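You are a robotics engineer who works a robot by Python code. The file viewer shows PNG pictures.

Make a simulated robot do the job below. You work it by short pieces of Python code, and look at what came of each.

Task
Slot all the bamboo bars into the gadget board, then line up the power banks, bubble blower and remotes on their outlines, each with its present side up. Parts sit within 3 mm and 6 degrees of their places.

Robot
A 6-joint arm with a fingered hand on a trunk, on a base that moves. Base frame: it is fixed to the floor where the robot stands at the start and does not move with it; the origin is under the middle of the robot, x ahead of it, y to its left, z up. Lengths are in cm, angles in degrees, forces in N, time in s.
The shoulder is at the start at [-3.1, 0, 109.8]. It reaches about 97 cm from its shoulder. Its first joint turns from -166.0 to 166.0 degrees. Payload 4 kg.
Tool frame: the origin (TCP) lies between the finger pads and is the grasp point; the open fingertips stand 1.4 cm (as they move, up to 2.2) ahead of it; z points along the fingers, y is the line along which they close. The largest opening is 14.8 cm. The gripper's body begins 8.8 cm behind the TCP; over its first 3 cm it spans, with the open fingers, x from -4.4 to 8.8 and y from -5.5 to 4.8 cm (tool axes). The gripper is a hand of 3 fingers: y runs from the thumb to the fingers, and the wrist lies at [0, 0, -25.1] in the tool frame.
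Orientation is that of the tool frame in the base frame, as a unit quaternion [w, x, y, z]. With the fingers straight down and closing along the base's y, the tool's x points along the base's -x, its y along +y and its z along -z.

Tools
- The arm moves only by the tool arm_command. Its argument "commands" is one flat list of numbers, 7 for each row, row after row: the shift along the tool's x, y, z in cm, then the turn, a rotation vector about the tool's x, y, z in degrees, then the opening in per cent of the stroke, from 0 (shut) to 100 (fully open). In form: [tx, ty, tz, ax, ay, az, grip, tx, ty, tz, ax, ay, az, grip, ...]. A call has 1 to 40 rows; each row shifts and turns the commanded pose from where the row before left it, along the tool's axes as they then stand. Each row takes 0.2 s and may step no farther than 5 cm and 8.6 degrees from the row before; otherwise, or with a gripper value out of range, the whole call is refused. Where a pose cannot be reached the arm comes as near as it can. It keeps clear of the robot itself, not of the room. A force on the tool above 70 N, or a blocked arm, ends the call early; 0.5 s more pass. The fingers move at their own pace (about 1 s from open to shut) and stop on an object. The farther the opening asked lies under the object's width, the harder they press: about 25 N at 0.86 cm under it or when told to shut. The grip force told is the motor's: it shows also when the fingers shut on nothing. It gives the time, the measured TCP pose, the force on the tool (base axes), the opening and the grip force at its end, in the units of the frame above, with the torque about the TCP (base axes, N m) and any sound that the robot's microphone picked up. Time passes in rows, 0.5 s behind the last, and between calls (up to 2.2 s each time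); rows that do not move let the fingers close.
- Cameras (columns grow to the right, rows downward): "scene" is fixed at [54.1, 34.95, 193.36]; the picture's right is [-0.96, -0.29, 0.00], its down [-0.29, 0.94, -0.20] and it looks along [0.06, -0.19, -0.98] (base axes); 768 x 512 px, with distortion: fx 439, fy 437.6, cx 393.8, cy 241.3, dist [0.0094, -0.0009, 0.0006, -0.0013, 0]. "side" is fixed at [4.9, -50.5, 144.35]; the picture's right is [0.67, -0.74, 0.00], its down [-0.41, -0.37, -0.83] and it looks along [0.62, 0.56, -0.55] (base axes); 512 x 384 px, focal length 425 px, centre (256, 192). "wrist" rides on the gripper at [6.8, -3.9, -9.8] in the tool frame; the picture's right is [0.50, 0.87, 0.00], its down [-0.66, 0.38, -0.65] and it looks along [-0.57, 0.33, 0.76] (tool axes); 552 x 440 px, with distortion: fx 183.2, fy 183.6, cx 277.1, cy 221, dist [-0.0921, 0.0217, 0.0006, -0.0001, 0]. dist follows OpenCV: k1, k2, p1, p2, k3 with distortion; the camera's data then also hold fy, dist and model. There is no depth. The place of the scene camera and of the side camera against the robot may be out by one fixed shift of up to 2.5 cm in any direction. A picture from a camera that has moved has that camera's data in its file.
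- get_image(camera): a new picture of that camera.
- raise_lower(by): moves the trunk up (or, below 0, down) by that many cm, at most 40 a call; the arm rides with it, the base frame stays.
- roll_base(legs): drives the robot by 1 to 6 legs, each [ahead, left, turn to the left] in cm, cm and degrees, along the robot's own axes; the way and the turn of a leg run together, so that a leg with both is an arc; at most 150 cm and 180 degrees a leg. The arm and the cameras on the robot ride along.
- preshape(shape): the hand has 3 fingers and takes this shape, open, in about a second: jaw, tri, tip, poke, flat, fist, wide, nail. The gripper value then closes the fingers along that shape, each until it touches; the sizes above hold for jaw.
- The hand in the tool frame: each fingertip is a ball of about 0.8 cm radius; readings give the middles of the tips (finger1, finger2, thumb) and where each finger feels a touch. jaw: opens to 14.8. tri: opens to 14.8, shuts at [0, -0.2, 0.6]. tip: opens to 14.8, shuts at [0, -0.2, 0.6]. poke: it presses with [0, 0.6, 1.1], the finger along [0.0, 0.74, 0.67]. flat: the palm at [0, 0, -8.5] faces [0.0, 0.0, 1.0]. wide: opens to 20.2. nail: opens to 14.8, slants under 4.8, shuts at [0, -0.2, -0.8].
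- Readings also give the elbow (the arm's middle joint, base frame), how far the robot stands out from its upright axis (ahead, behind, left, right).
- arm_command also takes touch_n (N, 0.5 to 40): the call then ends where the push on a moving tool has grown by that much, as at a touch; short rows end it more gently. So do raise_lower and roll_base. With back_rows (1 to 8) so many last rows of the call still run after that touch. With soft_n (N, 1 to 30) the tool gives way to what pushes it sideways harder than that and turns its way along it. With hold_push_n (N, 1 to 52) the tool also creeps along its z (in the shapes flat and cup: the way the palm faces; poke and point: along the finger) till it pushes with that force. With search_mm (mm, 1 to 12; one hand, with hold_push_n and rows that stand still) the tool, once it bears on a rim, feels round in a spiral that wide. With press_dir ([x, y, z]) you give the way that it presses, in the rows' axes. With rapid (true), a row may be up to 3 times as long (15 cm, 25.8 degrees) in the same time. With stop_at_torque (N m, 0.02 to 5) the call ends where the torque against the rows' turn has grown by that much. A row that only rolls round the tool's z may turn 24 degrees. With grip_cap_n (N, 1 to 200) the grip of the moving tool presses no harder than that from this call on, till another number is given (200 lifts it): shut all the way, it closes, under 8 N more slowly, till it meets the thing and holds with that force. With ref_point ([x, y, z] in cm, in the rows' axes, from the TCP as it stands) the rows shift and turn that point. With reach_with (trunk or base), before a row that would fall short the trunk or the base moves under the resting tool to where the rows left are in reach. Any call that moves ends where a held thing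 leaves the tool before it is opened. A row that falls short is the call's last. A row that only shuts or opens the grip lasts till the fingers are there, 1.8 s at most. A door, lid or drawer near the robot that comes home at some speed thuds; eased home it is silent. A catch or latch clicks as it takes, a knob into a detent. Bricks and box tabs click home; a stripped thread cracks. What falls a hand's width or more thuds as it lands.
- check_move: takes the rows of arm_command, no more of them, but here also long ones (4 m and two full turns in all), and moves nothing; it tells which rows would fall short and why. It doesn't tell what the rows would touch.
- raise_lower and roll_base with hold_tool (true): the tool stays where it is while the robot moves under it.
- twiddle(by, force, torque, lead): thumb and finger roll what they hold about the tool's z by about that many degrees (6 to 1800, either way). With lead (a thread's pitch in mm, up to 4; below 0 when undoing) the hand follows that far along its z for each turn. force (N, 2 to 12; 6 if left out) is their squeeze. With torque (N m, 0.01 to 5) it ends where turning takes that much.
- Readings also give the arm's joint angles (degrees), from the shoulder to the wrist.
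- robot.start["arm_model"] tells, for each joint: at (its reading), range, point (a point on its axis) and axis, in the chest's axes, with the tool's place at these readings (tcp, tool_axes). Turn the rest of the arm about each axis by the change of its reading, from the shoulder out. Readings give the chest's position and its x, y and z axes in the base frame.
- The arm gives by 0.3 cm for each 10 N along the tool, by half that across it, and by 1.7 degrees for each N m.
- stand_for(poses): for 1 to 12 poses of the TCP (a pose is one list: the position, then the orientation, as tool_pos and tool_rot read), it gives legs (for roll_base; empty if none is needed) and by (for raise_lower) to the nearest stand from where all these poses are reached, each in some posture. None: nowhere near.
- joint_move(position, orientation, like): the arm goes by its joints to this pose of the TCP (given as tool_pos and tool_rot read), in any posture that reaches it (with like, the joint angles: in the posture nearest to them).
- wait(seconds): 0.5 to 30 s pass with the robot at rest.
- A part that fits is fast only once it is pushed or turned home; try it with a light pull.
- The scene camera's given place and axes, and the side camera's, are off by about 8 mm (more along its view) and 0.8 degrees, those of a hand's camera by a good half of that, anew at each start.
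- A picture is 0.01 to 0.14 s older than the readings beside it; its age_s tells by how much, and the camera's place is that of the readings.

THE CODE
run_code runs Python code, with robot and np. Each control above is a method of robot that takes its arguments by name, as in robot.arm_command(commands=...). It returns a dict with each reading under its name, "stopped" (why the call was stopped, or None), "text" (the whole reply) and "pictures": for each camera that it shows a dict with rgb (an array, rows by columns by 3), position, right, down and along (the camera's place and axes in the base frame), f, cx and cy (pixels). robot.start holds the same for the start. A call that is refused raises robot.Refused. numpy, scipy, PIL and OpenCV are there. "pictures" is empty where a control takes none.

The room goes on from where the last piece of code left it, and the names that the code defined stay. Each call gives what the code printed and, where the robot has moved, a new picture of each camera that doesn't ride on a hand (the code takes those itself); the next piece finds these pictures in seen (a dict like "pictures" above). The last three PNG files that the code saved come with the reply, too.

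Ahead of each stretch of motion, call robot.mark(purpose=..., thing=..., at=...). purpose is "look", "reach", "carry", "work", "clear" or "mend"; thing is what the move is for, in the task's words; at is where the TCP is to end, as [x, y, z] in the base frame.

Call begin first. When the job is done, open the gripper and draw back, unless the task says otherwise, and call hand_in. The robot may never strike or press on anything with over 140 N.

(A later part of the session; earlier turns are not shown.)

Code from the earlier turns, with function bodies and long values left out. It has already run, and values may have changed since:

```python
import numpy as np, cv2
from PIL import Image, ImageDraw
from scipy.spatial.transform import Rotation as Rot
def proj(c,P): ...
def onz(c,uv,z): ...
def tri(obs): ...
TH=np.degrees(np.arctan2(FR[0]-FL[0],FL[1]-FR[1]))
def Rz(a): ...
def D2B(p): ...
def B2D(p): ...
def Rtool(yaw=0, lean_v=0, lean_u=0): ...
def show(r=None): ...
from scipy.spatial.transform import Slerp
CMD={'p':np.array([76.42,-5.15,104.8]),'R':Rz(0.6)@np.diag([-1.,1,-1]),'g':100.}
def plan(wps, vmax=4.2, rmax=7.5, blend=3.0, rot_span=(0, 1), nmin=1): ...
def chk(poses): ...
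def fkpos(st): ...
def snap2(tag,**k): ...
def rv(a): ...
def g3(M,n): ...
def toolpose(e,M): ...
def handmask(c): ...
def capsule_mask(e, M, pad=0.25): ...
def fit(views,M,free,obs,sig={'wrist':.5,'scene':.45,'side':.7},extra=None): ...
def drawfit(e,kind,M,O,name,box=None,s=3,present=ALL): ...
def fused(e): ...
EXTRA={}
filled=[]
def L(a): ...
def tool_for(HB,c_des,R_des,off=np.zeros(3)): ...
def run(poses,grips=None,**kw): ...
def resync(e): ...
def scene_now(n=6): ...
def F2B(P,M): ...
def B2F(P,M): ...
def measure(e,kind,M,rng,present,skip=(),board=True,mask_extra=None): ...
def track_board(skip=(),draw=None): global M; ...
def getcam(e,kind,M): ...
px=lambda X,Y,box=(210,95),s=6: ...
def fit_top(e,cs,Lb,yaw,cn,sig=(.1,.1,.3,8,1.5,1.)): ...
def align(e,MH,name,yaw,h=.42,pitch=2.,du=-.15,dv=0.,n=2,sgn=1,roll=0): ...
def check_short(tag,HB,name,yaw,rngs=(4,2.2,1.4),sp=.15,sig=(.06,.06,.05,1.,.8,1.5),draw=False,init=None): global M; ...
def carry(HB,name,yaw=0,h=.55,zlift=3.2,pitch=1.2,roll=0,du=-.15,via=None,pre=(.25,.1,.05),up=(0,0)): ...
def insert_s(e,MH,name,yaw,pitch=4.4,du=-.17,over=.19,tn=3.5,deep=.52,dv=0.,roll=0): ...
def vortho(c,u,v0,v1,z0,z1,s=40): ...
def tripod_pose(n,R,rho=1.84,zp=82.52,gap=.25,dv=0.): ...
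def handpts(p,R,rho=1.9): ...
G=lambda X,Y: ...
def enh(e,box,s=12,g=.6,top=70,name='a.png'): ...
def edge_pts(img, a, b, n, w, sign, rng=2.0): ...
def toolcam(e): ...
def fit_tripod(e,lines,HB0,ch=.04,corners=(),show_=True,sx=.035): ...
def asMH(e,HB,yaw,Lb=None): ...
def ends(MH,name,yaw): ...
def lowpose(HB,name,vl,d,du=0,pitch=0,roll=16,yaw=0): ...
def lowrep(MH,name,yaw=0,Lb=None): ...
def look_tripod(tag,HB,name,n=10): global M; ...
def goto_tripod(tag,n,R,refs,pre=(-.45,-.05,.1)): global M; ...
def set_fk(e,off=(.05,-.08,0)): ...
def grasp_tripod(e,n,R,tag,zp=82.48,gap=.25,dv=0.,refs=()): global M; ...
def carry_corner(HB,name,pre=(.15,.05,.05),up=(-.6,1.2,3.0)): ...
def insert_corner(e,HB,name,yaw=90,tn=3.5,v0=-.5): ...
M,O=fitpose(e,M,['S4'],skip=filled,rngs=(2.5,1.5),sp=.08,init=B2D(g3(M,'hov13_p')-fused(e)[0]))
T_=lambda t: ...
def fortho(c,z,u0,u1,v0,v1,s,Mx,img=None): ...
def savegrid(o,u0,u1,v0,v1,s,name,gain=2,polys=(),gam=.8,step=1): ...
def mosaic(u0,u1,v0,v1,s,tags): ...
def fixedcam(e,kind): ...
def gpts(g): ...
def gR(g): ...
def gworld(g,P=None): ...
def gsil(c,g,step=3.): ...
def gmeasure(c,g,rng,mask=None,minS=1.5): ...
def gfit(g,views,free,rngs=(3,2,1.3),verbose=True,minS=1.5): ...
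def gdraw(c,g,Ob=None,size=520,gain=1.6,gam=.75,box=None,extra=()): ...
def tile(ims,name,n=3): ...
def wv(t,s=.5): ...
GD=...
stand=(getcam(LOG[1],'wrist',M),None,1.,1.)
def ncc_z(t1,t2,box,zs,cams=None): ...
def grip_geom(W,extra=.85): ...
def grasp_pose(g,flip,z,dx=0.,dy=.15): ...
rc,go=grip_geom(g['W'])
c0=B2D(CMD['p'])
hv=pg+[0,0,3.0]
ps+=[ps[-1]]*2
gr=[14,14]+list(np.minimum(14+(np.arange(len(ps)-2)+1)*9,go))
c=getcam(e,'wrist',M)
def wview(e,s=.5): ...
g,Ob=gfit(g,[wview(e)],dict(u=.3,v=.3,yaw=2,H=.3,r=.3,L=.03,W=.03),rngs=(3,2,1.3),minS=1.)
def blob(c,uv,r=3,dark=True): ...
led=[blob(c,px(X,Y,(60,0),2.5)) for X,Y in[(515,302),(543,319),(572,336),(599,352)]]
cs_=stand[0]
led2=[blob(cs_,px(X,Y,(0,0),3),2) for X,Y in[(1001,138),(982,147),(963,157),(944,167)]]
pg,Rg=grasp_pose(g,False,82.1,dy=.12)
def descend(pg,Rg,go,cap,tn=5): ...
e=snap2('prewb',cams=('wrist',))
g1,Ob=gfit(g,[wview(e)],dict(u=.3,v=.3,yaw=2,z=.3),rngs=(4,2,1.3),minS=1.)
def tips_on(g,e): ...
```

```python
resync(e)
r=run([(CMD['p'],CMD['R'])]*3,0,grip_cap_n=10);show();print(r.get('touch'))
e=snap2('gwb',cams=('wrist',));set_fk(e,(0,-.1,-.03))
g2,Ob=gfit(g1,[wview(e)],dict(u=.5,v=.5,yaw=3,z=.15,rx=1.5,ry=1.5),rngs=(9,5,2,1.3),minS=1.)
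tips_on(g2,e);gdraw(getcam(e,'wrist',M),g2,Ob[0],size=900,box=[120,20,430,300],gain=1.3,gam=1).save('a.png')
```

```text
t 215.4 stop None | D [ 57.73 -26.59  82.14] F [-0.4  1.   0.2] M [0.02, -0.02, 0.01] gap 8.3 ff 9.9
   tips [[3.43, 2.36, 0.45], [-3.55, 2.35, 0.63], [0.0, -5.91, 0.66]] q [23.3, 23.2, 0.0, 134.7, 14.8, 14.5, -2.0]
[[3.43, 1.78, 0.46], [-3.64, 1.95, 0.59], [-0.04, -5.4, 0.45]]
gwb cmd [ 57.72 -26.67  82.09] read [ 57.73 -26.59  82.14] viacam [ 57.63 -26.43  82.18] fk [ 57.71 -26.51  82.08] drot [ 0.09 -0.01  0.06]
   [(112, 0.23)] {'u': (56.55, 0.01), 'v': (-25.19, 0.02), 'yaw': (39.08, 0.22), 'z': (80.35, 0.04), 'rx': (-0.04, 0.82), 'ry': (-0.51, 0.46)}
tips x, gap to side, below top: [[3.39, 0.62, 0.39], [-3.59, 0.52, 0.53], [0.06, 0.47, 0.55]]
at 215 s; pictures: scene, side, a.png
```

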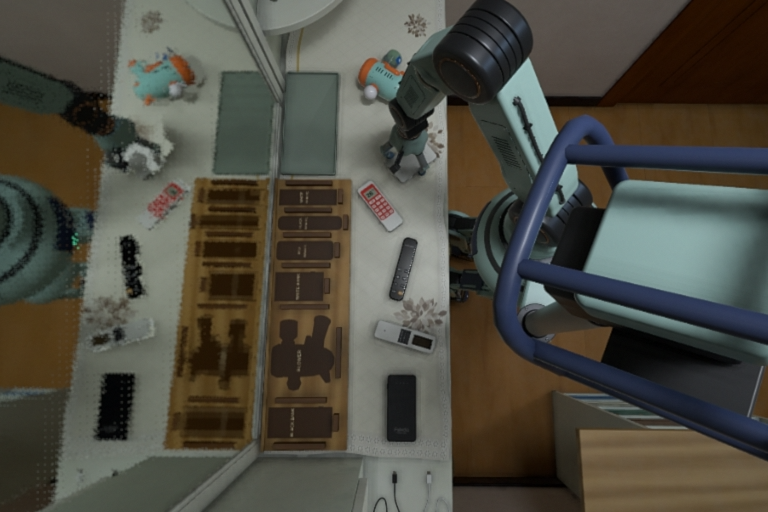

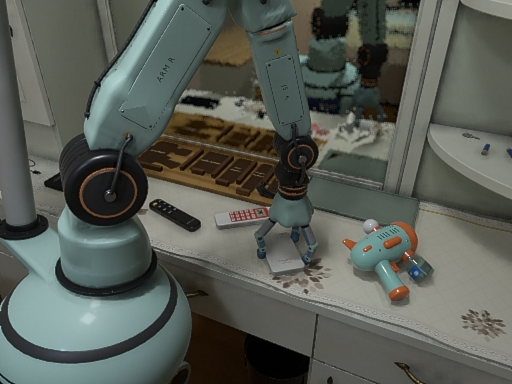

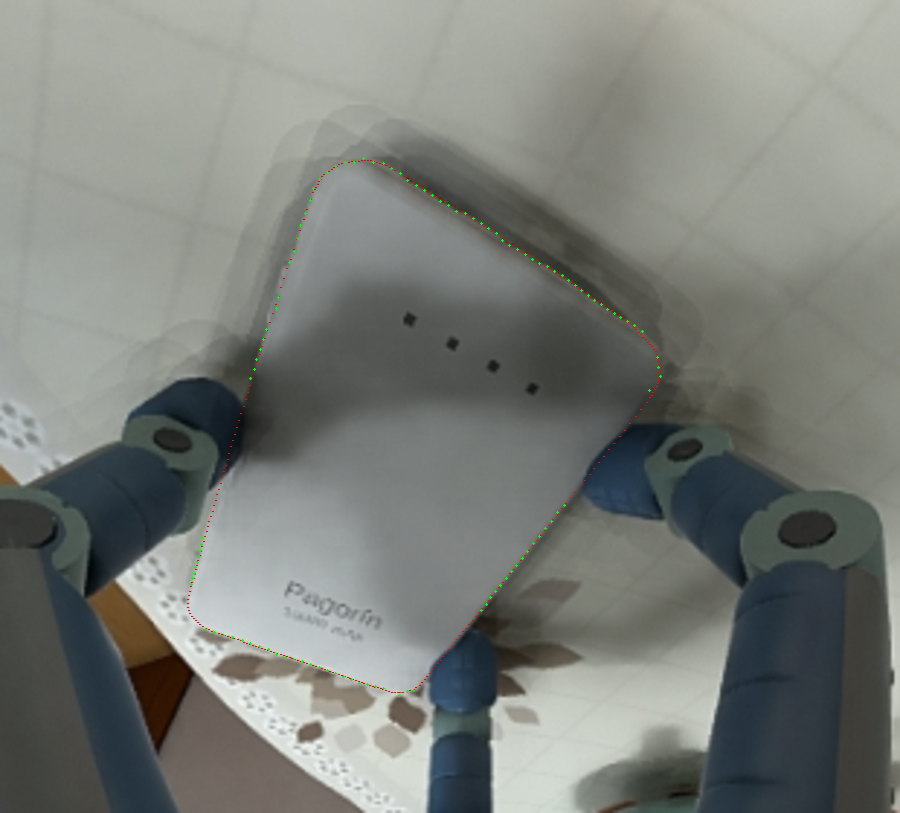

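```python
def g_inhand(e,g):
    pa,Ra=toolpose(e,M);return Ra.T@(D2B([g['u'],g['v'],g['z']])-pa),Ra.T@Rz(TH)@gR(g)
def g_fromhand(e,HG,g):
    pa,Ra=toolpose(e,M);g=dict(g);g['u'],g['v'],g['z']=B2D(pa+Ra@HG[0]);R=Rz(-TH)@Ra@HG[1];g['yaw']=np.degrees(np.arctan2(R[1,0],R[0,0]));g['rx'],g['ry'],_=np.degrees(Rot.from_matrix(Rz(-g['yaw'])@R).as_rotvec());return g
OI={'bb':0,'wb':1,'rr':2,'br':3,'wr':4};TY={'bb':180,'wb':180,'rr':0,'br':0,'wr':0}
def tgtF(k): i=OI[k];return np.array([(M['ou%d'%i]+M['oback'])/2,(M['ol%d'%i]+M['or%d'%i])/2,M['zb']])
def g_target(k,HG,h,d=(0,0),rx=0,ry=0):
    return tool_for(HG,F2B(tgtF(k)+[d[0],d[1],h],M),Rz(TH+M['yaw']+TY[k])@rv([rx,ry,0]))
def g_err(k,g):
    d=B2F(D2B([g['u'],g['v'],g['z']]),M)-tgtF(k);print('  %s off outline'%k,np.round(d,3),'yaw %.2f'%((g['yaw']-M['yaw']-TY[k]+180)%360-180),'tilt %.2f %.2f'%(g.get('rx',0),g.get('ry',0)));return d
def gmask(c,g,pad=3):
    m=np.zeros(c['rgb'].shape[:2],np.uint8);i,j,t=gsil(c,g,2.);P=gworld(g);q=proj(c,P[i]+t[:,None]*(P[j]-P[i]));cv2.fillPoly(m,[np.clip(np.nan_to_num(q),-3000,3000).round().astype(np.int32)],1);return cv2.dilate(m,np.ones((2*pad+1,)*2,np.uint8))>0
PLACED={}
def fitpose_g(e,gs,rngs=(7,4,2,1.4),sp=.3,init=None,skip=()):
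    global M
    t=e['tag'];dp,dr=fused(e);F={}
    if init is not None: dp=dp+D2B(init)
    for i,a in enumerate('xyz'): F[t+'_p'+a]=(dp[i],sp);F[t+'_r'+a]=(dr[i],.25);M[t+'_p'+a]=dp[i];M[t+'_r'+a]=dr[i]
    for rng in rngs:
        c=getcam(e,'wrist',M);mk=np.zeros((440,552),bool)
        for g_ in (gs(e) if callable(gs) else gs)+list(PLACED.values()): mk|=g_['maskf'](c) if 'maskf' in g_ else gmask(c,g_)
        O=measure(e,'wrist',M,rng,list(EXTRA),list(filled)+list(skip),mask_extra=mk);M,st,s_=fit([(e,'wrist')],M,F,[O])
    print(' pose',t,st,'actual-cmd',np.round(B2D(g3(M,t+'_p')),3),'rot',np.round(B2D(g3(M,t+'_r')),2),'true-fk',np.round(B2D(toolpose(e,M)[0]-fkpos(e['state'])[0]),2),'sd',np.round([s_[k] for k in F],2));return O
def outlineB(k): i=OI[k];u0,u1,v0,v1=M['ou%d'%i],M['oback'],M['or%d'%i],M['ol%d'%i];C=[(u0,v0),(u1,v0),(u1,v1),(u0,v1),(u0,v0)];return F2B(np.concatenate([np.linspace(a+(M['zb'],),b+(M['zb'],),10) for a,b in zip(C,C[1:])]),M)
def look_g(tag,k,HG,g,sig=dict(u=.3,v=.3,yaw=1.5,z=.08,rx=1.,ry=1.),rngs=(6,3,1.5,1.3),box=[100,0,460,320],n=6):
    e=snap2(tag,cams=('wrist','side'),n=n);O=fitpose_g(e,lambda e:[g_fromhand(e,HG,g)],init=(-.15,-.15,0))
    drawfit(e,'wrist',M,O,'c.png',(20,0,530,340),3)
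    gp=g_fromhand(e,HG,g);g_err(k,gp);g2,Ob=gfit(gp,[wview(e)],sig,rngs=rngs,minS=1.5);g_err(k,g2);tips_on(g2,e)
    pa,Ra=toolpose(e,M);print('  tips over board',np.round([(pa+Ra@t)[2]-M['zb'] for t in np.array(e['state']['fingertips'])],2))
    gdraw(getcam(e,'wrist',M),g2,Ob[0],size=1000,box=box,gain=1.6,gam=.8,extra=[outlineB(k)]).save('a.png');return e,g2
def carry_g(k,HG,thing,h=1.85,lift=4.2,pre=(.1,.05,0),rmax=7.5,via=None):
    gp=g_target(k,HG,h);gp=(gp[0]+D2B(pre),gp[1]);up=(CMD['p']+[0,0,lift],CMD['R']);top=(np.r_[gp[0][:2],max(up[0][2],gp[0][2]+1.3)],gp[1])
    ps=plan([up]+(via or [])+[top,gp],blend=2.0,rmax=rmax,vmax=3.8);ps+=[ps[-1]]*2;print(len(ps),chk(ps))
    robot.mark(purpose='carry',thing=thing,at=L(gp[0]-[0,0,h-1.1]));r=run(ps,0);show();print(r.get('touch'));return r
g2['z']=80.4;g2['rx']=g2['ry']=0
g2,Ob=gfit(g2,[wview(e)],dict(u=.3,v=.3,yaw=3,H=.05),rngs=(1.5,1.3),minS=1.)
HG=g_inhand(e,g2);resync(e);print(np.round(HG[0],2))
r=carry_g('wb',HG,'white power bank')
e,g3_=look_g('overwb','wb',HG,g2)
```

```text
[(113, 0.32)] {'u': (56.55, 0.01), 'v': (-25.19, 0.01), 'yaw': (39.15, 0.21), 'H': (1.58, 0.02)}
[-0.   -1.82  1.68]
25 every row is in reach
t 220.5 stop None | D [84.68 10.87 85.01] F [ 0.3 -0.1 -2.3] M [0.01, 0.04, -0.02] gap 8.4 ff 9.7
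   tips [[3.39, 2.37, 0.46], [-3.7, 2.29, 0.46], [-0.01, -6.1, 0.6]] q [-32.6, 39.0, 0.0, 90.6, -7.1, 43.6, -68.8]
[[3.36, 1.69, 0.53], [-3.7, 1.79, 0.54], [-0.05, -5.64, 0.48]]
overwb cmd [84.73 10.65 85.32] read [84.68 10.87 85.01] viacam [84.57 10.81 85.02] fk [84.62 10.91 85.  ] drot [-0.23  0.27 -0.03]
 pose overwb [(374, 0.28)] actual-cmd [-0.259  0.063 -0.295] rot [-0.24  0.37 -0.1 ] true-fk [-0.16 -0.19  0.02] sd [0.01 0.05 0.01 0.08 0.01 0.02]
  wb off outline [-0.171  0.109  1.562] yaw -0.10 tilt 0.23 -0.37
   [(111, 0.22)] {'u': (84.43, 0.01), 'v': (8.76, 0.02), 'yaw': (-179.34, 0.27), 'z': (83.39, 0.03), 'rx': (-0.3, 0.67), 'ry': (-1.42, 0.37)}
  wb off outline [-0.198 -0.011  1.598] yaw -0.23 tilt -0.30 -1.42
tips x, gap to side, below top: [[3.33, 0.76, 0.5], [-3.75, 0.59, 0.39], [0.03, 0.53, 0.49]]
  tips over board [2.79 2.72 2.67]
at 221 s; pictures: scene, side, c.png, a.png
```

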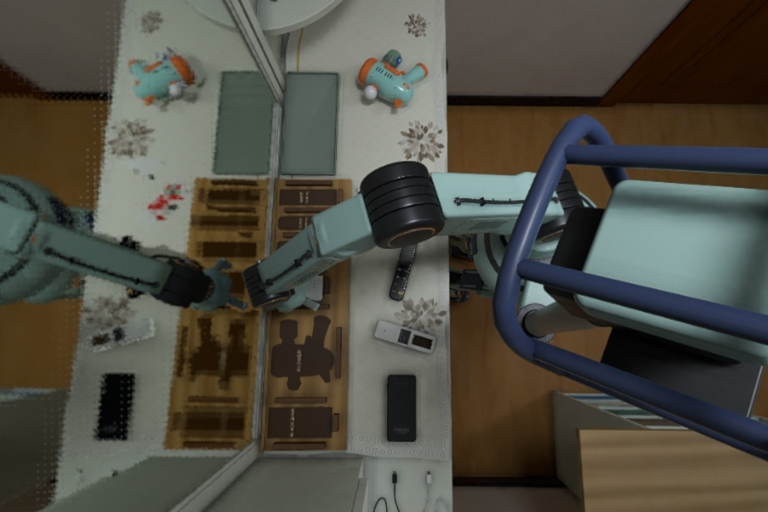

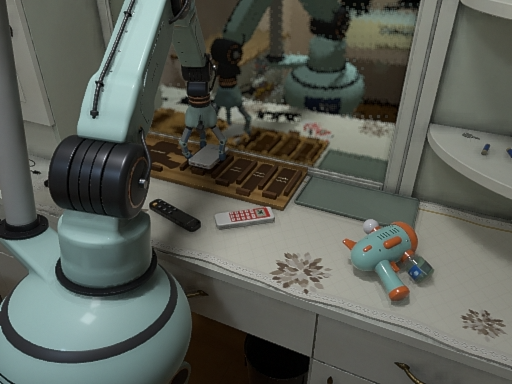

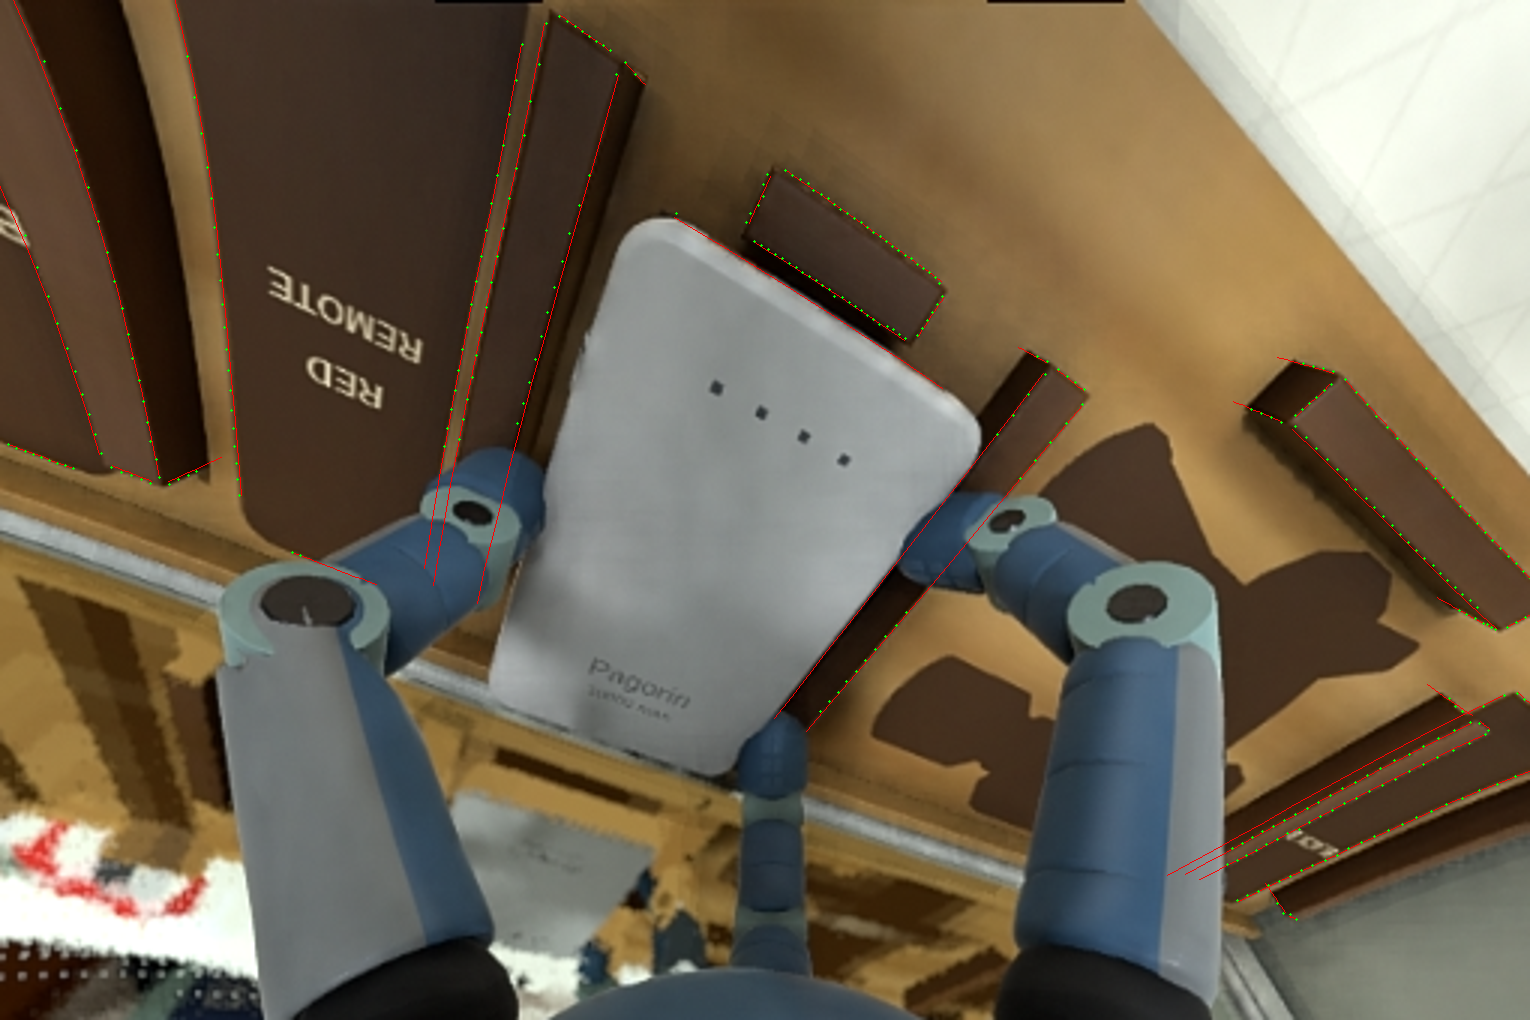

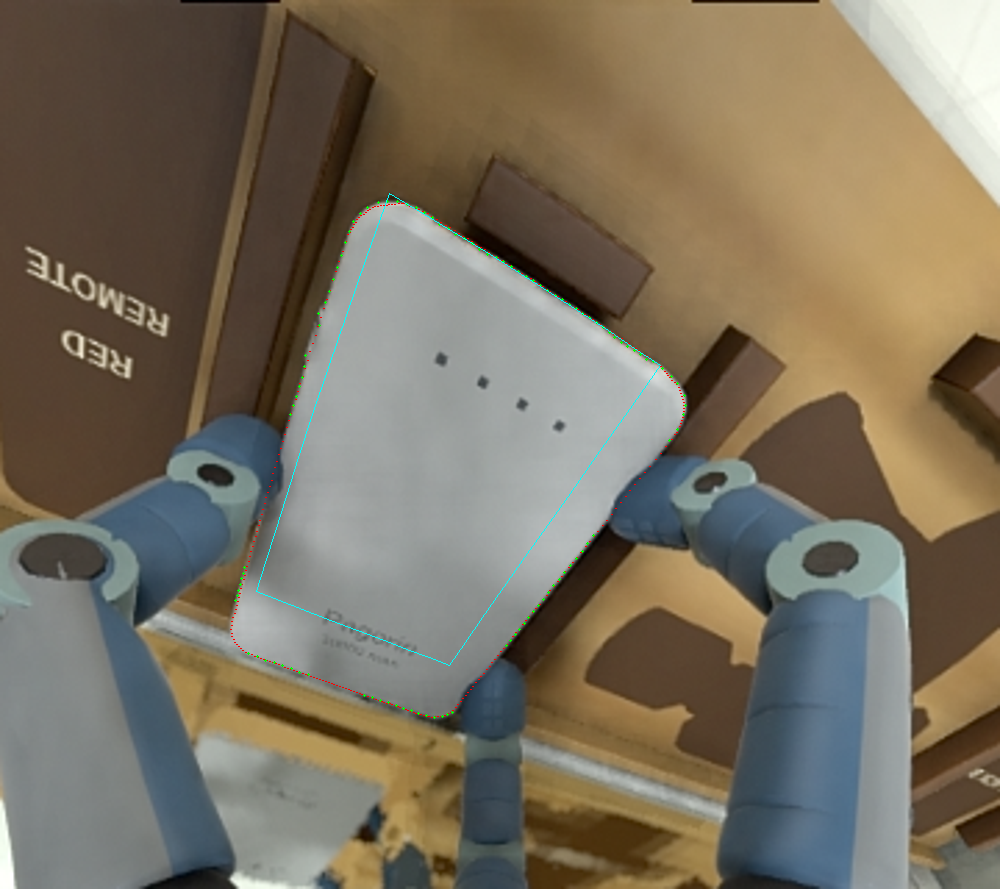

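```python
import inspect
resync(e);HG=g_inhand(e,g3_)
gp=g_target('wb',HG,1.22,d=(0,-.3),rx=g3_['rx'],ry=g3_['ry']*.6)
print(B2D(gp[0]-CMD['p']),np.degrees(Rot.from_matrix(gp[1]@CMD['R'].T).as_rotvec()))
ps=plan([gp],vmax=.3,nmin=3);ps+=[ps[-1]]*2
robot.mark(purpose='carry',thing='white power bank',at=L(gp[0]))
r=run(ps,0,grip_cap_n=5);show();print(r.get('touch'))
e,g4_=look_g('lowwb','wb',HG,g3_)
```

```text
[ 0.17880619 -0.28611866 -0.37771735] [ 0.17136784 -0.54283637  0.22352495]
t 221.9 stop None | D [84.9  10.49 84.71] F [ 0.4 -0.2 -3. ] M [0.07, 0.0, 0.0] gap 8.53 ff 5.7
   tips [[3.62, 2.32, 0.58], [-4.03, 2.46, 0.67], [0.06, -5.99, 0.56]] q [-32.1, 39.1, 0.0, 90.9, -7.3, 42.6, -69.5]
[[3.61, 1.67, 0.63], [-3.95, 1.84, 0.61], [0.03, -5.51, 0.41]]
lowwb cmd [84.65 10.43 84.64] read [84.9  10.49 84.71] viacam [84.89 10.47 84.85] fk [84.9  10.45 84.72] drot [ 0.13 -0.02  0.41]
 pose lowwb [(375, 0.32)] actual-cmd [ 0.026 -0.125  0.09 ] rot [0.09 0.   0.15] true-fk [-0.22 -0.15  0.02] sd [0.01 0.04 0.01 0.07 0.01 0.02]
  wb off outline [ 0.03  -0.423  1.307] yaw 0.15 tilt -0.38 -0.85
   [(119, 0.24)] {'u': (84.63, 0.01), 'v': (8.37, 0.02), 'yaw': (-178.7, 0.24), 'z': (83.07, 0.03), 'rx': (0.06, 0.67), 'ry': (-1.02, 0.38)}
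  wb off outline [-0.002 -0.402  1.283] yaw 0.42 tilt 0.06 -1.02
tips x, gap to side, below top: [[3.51, 0.7, 0.57], [-4.14, 0.71, 0.53], [0.09, 0.45, 0.46]]
  tips over board [2.35 2.26 2.41]
at 222 s; pictures: scene, side, c.png, a.png
```

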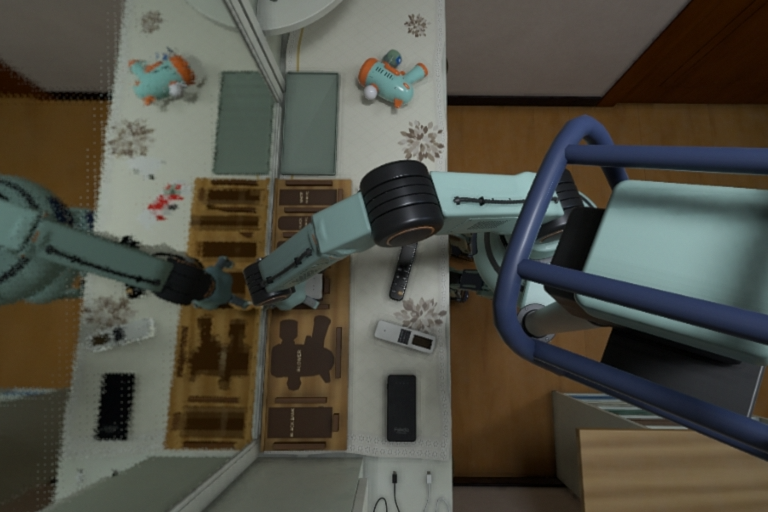

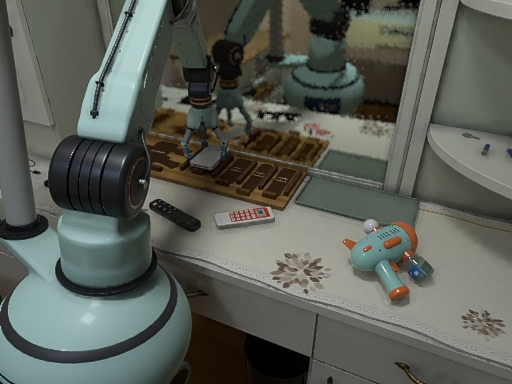

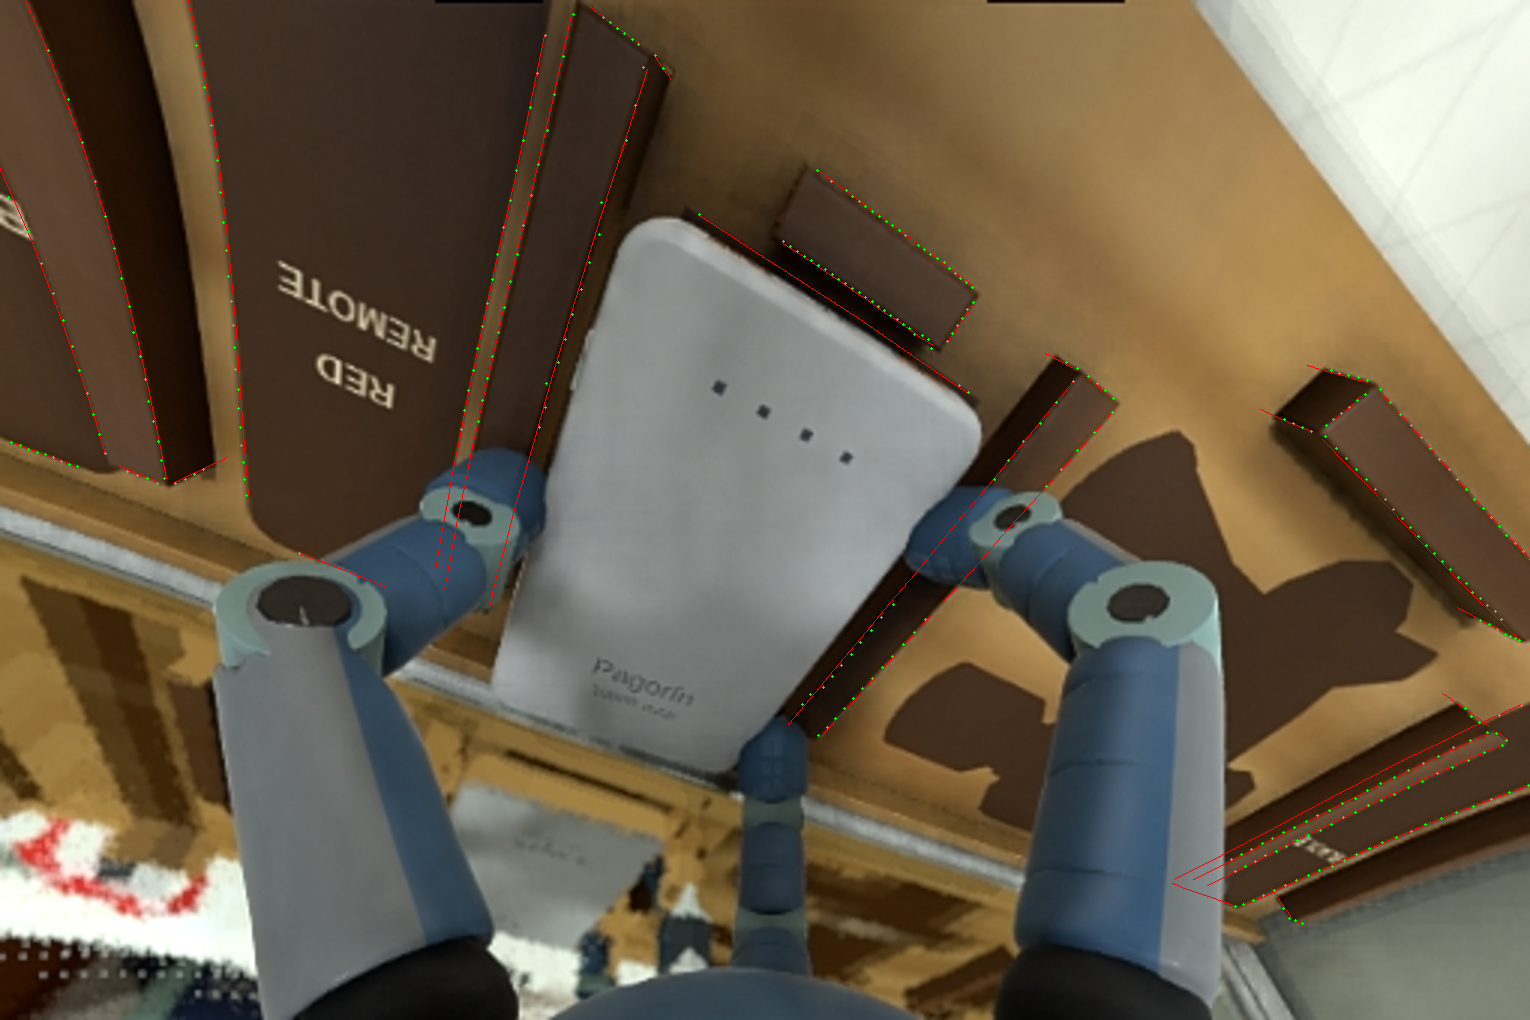

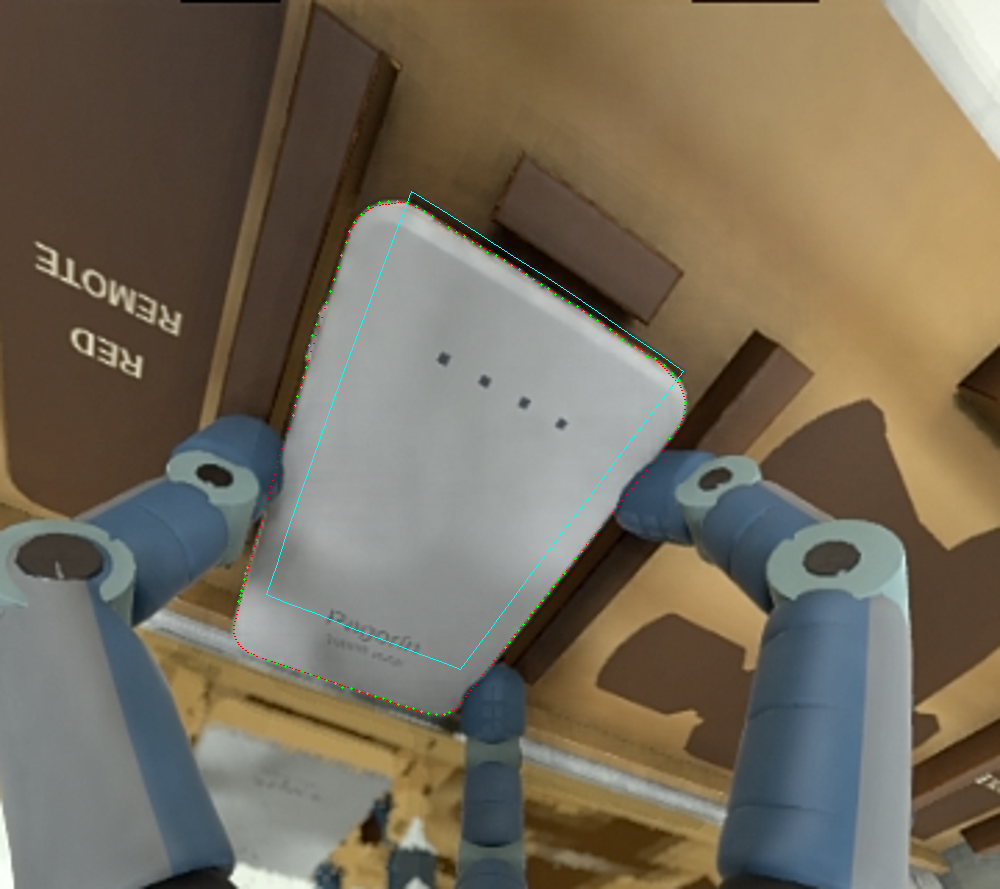

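```python
resync(e);HG=g_inhand(e,g4_)
gp=g_target('wb',HG,1.27,d=(0,-.07),rx=g4_['rx'],ry=g4_['ry'])
print(B2D(gp[0]-CMD['p']),np.degrees(Rot.from_matrix(gp[1]@CMD['R'].T).as_rotvec()))
ps=plan([gp],vmax=.3,nmin=2)
r=run(ps,0);show();print(r.get('touch'))
e,g5_=look_g('lowwb2','wb',HG,g4_)
import os
os.remove('c.png')
```

```text
[ 0.01144963  0.33173645 -0.01274973] [-3.12953747e-17  2.49053682e-16 -4.22752205e-01]
t 222.6 stop None | D [84.94 10.64 84.74] F [-0.7 -1.6 -1.4] M [0.07, -0.02, 0.02] gap 8.54 ff 4.8
   tips [[3.64, 2.31, 0.59], [-4.02, 2.54, 0.56], [0.06, -5.99, 0.56]] q [-32.5, 39.2, 0.0, 90.7, -7.2, 42.7, -68.8]
[[3.63, 1.95, 0.8], [-4.08, 2.05, 0.64], [-0.01, -5.48, 0.56]]
lowwb2 cmd [84.68 10.63 84.72] read [84.94 10.64 84.74] viacam [84.9  10.88 84.77] fk [84.85 10.87 84.75] drot [ 0.18 -0.14  0.23]
 pose lowwb2 [(366, 0.29)] actual-cmd [ 0.008 -0.065  0.046] rot [ 0.13 -0.07 -0.05] true-fk [-0.16 -0.3   0.02] sd [0.01 0.05 0.01 0.07 0.01 0.02]
  wb off outline [ 0.008 -0.131  1.312] yaw -0.05 tilt -0.07 -0.95
   [(118, 0.22)] {'u': (84.62, 0.01), 'v': (8.64, 0.02), 'yaw': (-178.86, 0.23), 'z': (83.09, 0.03), 'rx': (0.14, 0.67), 'ry': (-1.09, 0.38)}
  wb off outline [-0.014 -0.13   1.301] yaw 0.26 tilt 0.14 -1.09
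tips x, gap to side, below top: [[3.49, 0.7, 0.56], [-4.17, 0.76, 0.38], [0.1, 0.46, 0.46]]
  tips over board [2.38 2.42 2.43]
at 223 s; pictures: scene, side, a.png
```

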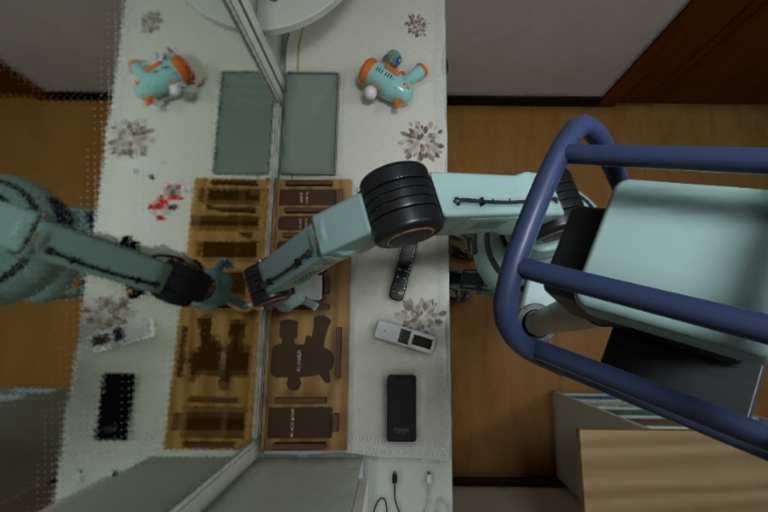

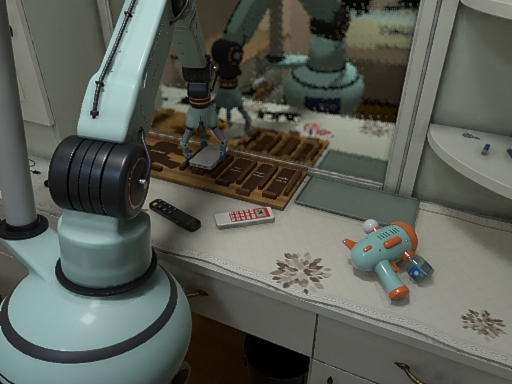

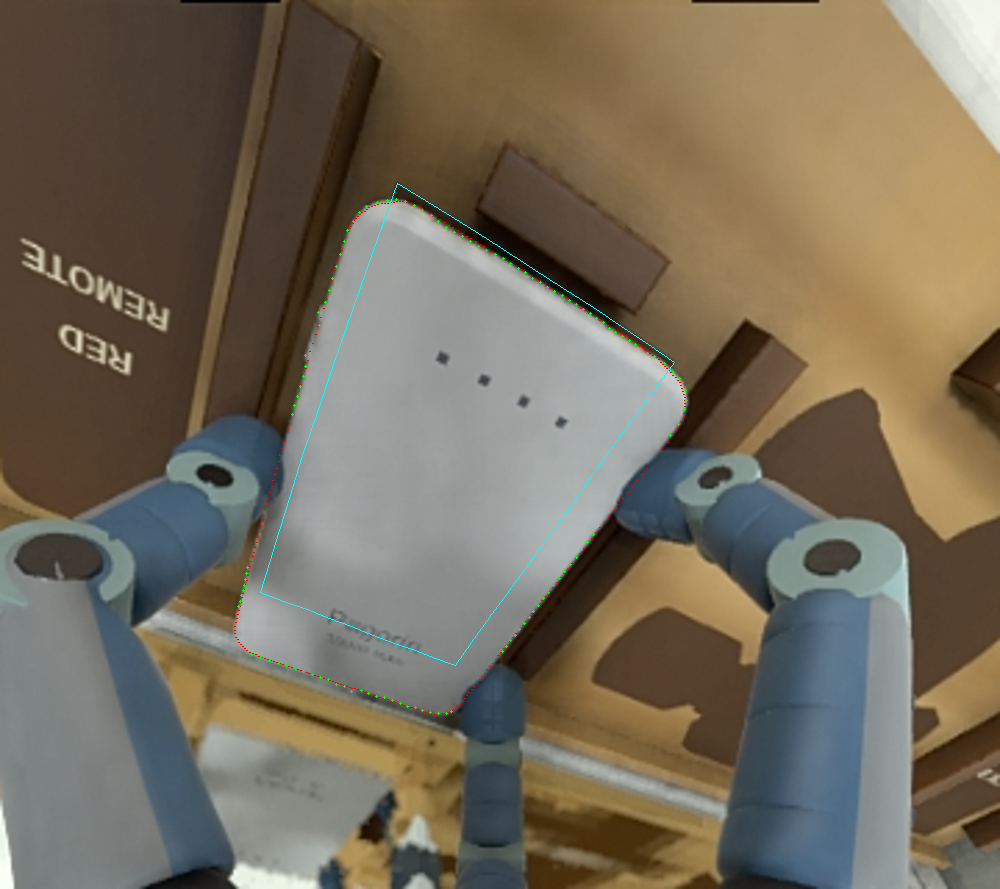

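```python
p=CMD['p']-[0,0,.14];R=CMD['R']
robot.mark(purpose='clear',thing='white power bank',at=L(p))
r=run([(p,R),(p,R),(p,R)],[0,74,74]);show();print(r['text'][-400:])
def placed_fit(tag,k,g,n=6,box=[100,0,460,320],sig=dict(u=.4,v=.4,yaw=2.,rx=.3,ry=.3)):
    e=snap2(tag,cams=('wrist','side'),n=n);g=dict(g);g.update(z=M['zb'],rx=0.,ry=0.)
    O=fitpose_g(e,[g],init=(-.15,-.15,0));g2,Ob=gfit(g,[wview(e)],sig,rngs=(7,3,1.5,1.3),minS=1.5);g_err(k,g2)
    gdraw(getcam(e,'wrist',M),g2,Ob[0],size=1000,box=box,gain=1.6,gam=.8,extra=[outlineB(k)]).save('a.png');return e,g2
e,gP=placed_fit('relwb','wb',g5_)
```

```text
t 224.5 stop None | D [84.8  10.61 84.59] F [ 0.4 -5.   1.7] M [-0.18, -0.04, 0.26] gap 11.18 ff 0.0
   tips [[5.97, 3.09, 0.48], [-5.51, 3.2, 0.56], [-0.05, -6.39, 0.57]] q [-32.5, 39.3, 0.0, 90.9, -8.0, 42.5, -68.5]
68, 1.4]]
joint angles: [-32.5, 39.3, 0.0, 90.9, -8.0, 42.5, -68.5]
elbow: [56.98, 19.02, 132.61]
joints allow a turn about the tool's z of: [240.0, -100.0]
trunk travel left (down, up): [-25.0, 6.7]
robot x, y, heading: [34.0, 4.34, 0.6]
stands out: [50.8, 29.3, 36.2, 26.0]
chest position: [27.92, 4.55, 110.24]
chest axes: [[0.988, 0.0091, -0.1542], [-0.0092, 1.0, 0.0004], [0.1542, 0.001, 0.988]]
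relwb cmd [84.68 10.63 84.58] read [84.8  10.61 84.59] viacam [84.7  10.77 84.61] fk [84.81 10.63 84.57] drot [-0.26 -0.32  0.46]
 pose relwb [(179, 0.35)] actual-cmd [ 0.068  0.079 -0.004] rot [-0.39 -0.12  1.01] true-fk [-0.06  0.08  0.  ] sd [0.01 0.08 0.01 0.13 0.01 0.03]
   [(92, 0.27)] {'u': (84.61, 0.01), 'v': (8.83, 0.02), 'yaw': (-177.97, 0.29), 'rx': (0.01, 0.29), 'ry': (0.13, 0.23)}
  wb off outline [-0.021  0.054  0.   ] yaw 1.15 tilt 0.01 0.13
at 226 s; pictures: scene, side, a.png
```

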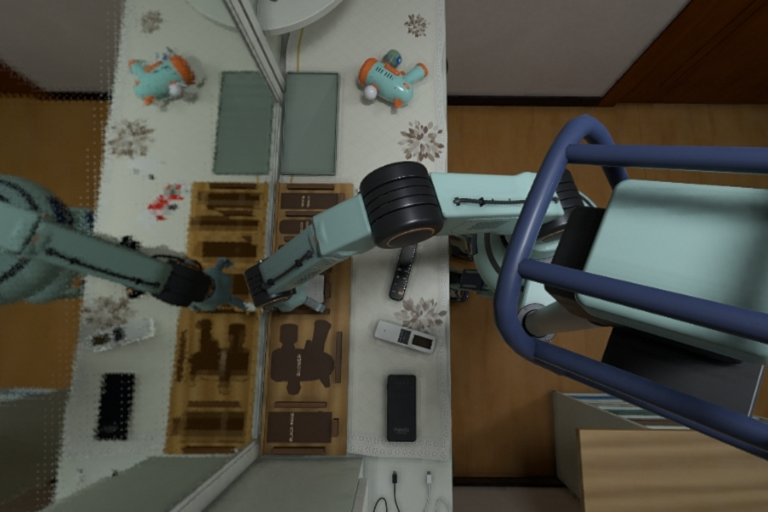

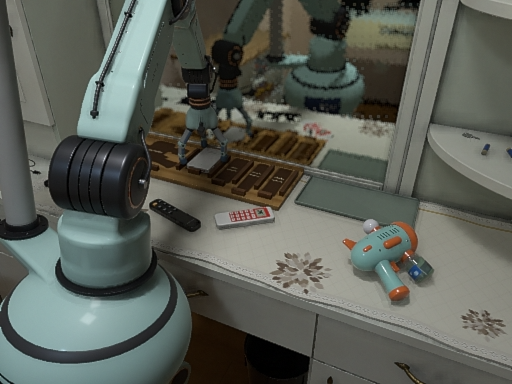

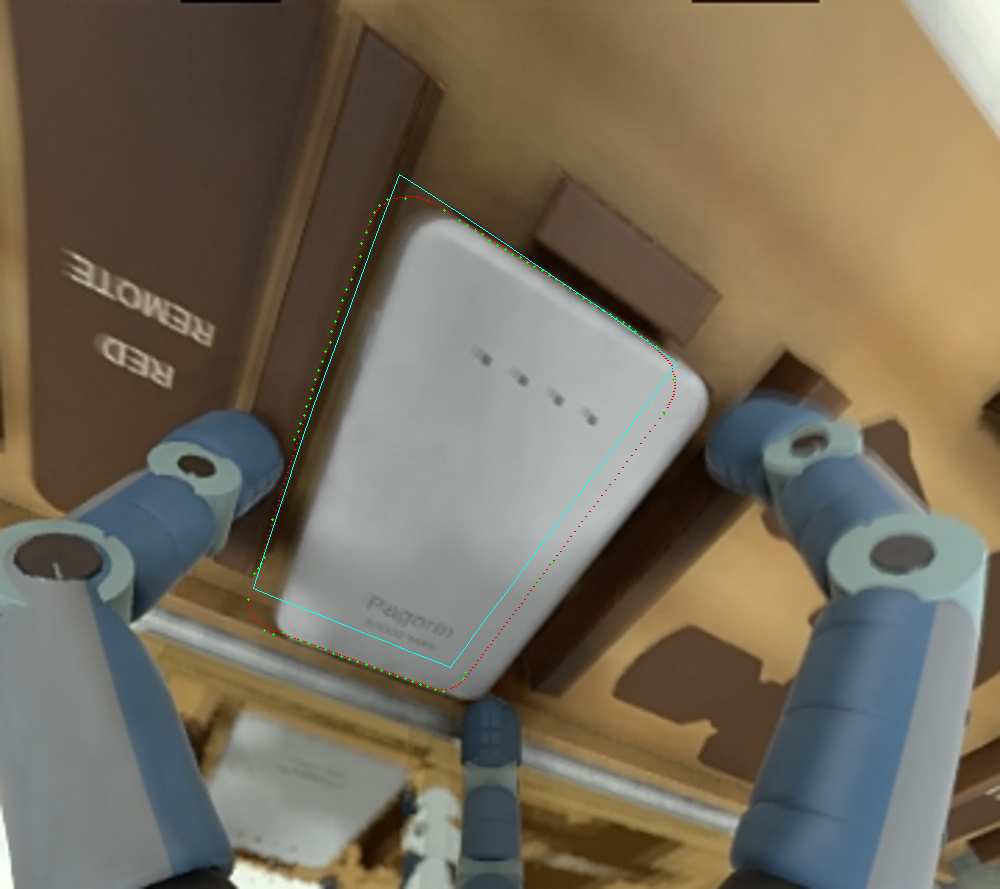

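```python
print(r.get('touch'));print(r['text'][:900])
MOLD=dict(M)
es={'tag':'sc','scene':scene_now(4)}
M['Fy']+=.9
for rng in (5,3,1.6,1.2):
    O=measure(es,'scene',M,rng,[],skip=list(filled));M,st,s_=fit([(es,'scene')],M,{'Fx':(M['Fx'],.5),'Fy':(M['Fy'],.5),'yaw':(M['yaw'],1.)},[O])
print(' board',st,'Fx %.3f Fy %.3f dyaw %.3f'%(M['Fx'],M['Fy'],M['yaw']-M['yawT']),np.round(list(s_.values()),3),'was',MOLD['Fx'],MOLD['Fy'],MOLD['yaw']-MOLD['yawT'])
drawfit(es,'scene',M,O,'b.png',(255,170,385,475),4)
e=snap2('relwb2',cams=('wrist','side'),n=6);show()
Image.fromarray(np.clip(e['wrist']['rgb']*1.5,0,255).astype(np.uint8)).resize((1380,1100),Image.BICUBIC).save('a.png')
```

```text
[[6.12, 3.77, 1.09], None, [0.07, -6.68, 1.4]]
time_s: 224.5
tool_pos: [78.14, 34.6, 84.59]
tool_rot: [0.003, -0.149, 0.989, -0.005]
contact_force: [1.8, -4.7, 1.7]
mean force: [2.52, -4.06, 2.16]
moment: [-0.18, -0.04, 0.26]
finger_gap: 11.18
finger_force: 0.0
shape: jaw
fingertips: [[5.97, 3.09, 0.48], [-5.51, 3.2, 0.56], [-0.05, -6.39, 0.57]]
touch: [[6.12, 3.77, 1.09], -, [0.07, -6.68, 1.4]]
joint angles: [-32.5, 39.3, 0.0, 90.9, -8.0, 42.5, -68.5]
elbow: [56.98, 19.02, 132.61]
joints allow a turn about the tool's z of: [240.0, -100.0]
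trunk travel left (down, up): [-25.0, 6.7]
robot x, y, heading: [34.0, 4.34, 0.6]
stands out: [50.8, 29.3, 36.2, 26.0]
chest position: [27.92, 4.55, 110.24]
chest axes: [[0.988, 0.0091, -0.1542], [-0.0092, 1.0, 0.0004], [0.1542, 0.001, 0.988]]
 board [(138, 0.09)] Fx 0.091 Fy 1.000 dyaw 0.121 [0.027 0.021 0.056] was 0.28059445275072215 -0.04180930855447816 0.6476425526387894
relwb2 cmd [84.68 10.63 84.58] read [84.8  10.61 84.59] viacam [84.7  10.77 84.61] fk [84.81 10.63 84.57] drot [-0.26 -0.32  0.46]
t 224.5 stop None | D [84.8  10.61 84.59] F [ 0.4 -5.   1.7] M [-0.18, -0.04, 0.26] gap 11.18 ff 0.0
   tips [[5.97, 3.09, 0.48], [-5.51, 3.2, 0.56], [-0.05, -6.39, 0.57]] q [-32.5, 39.3, 0.0, 90.9, -8.0, 42.5, -68.5]
at 226 s; pictures: b.png, a.png
```

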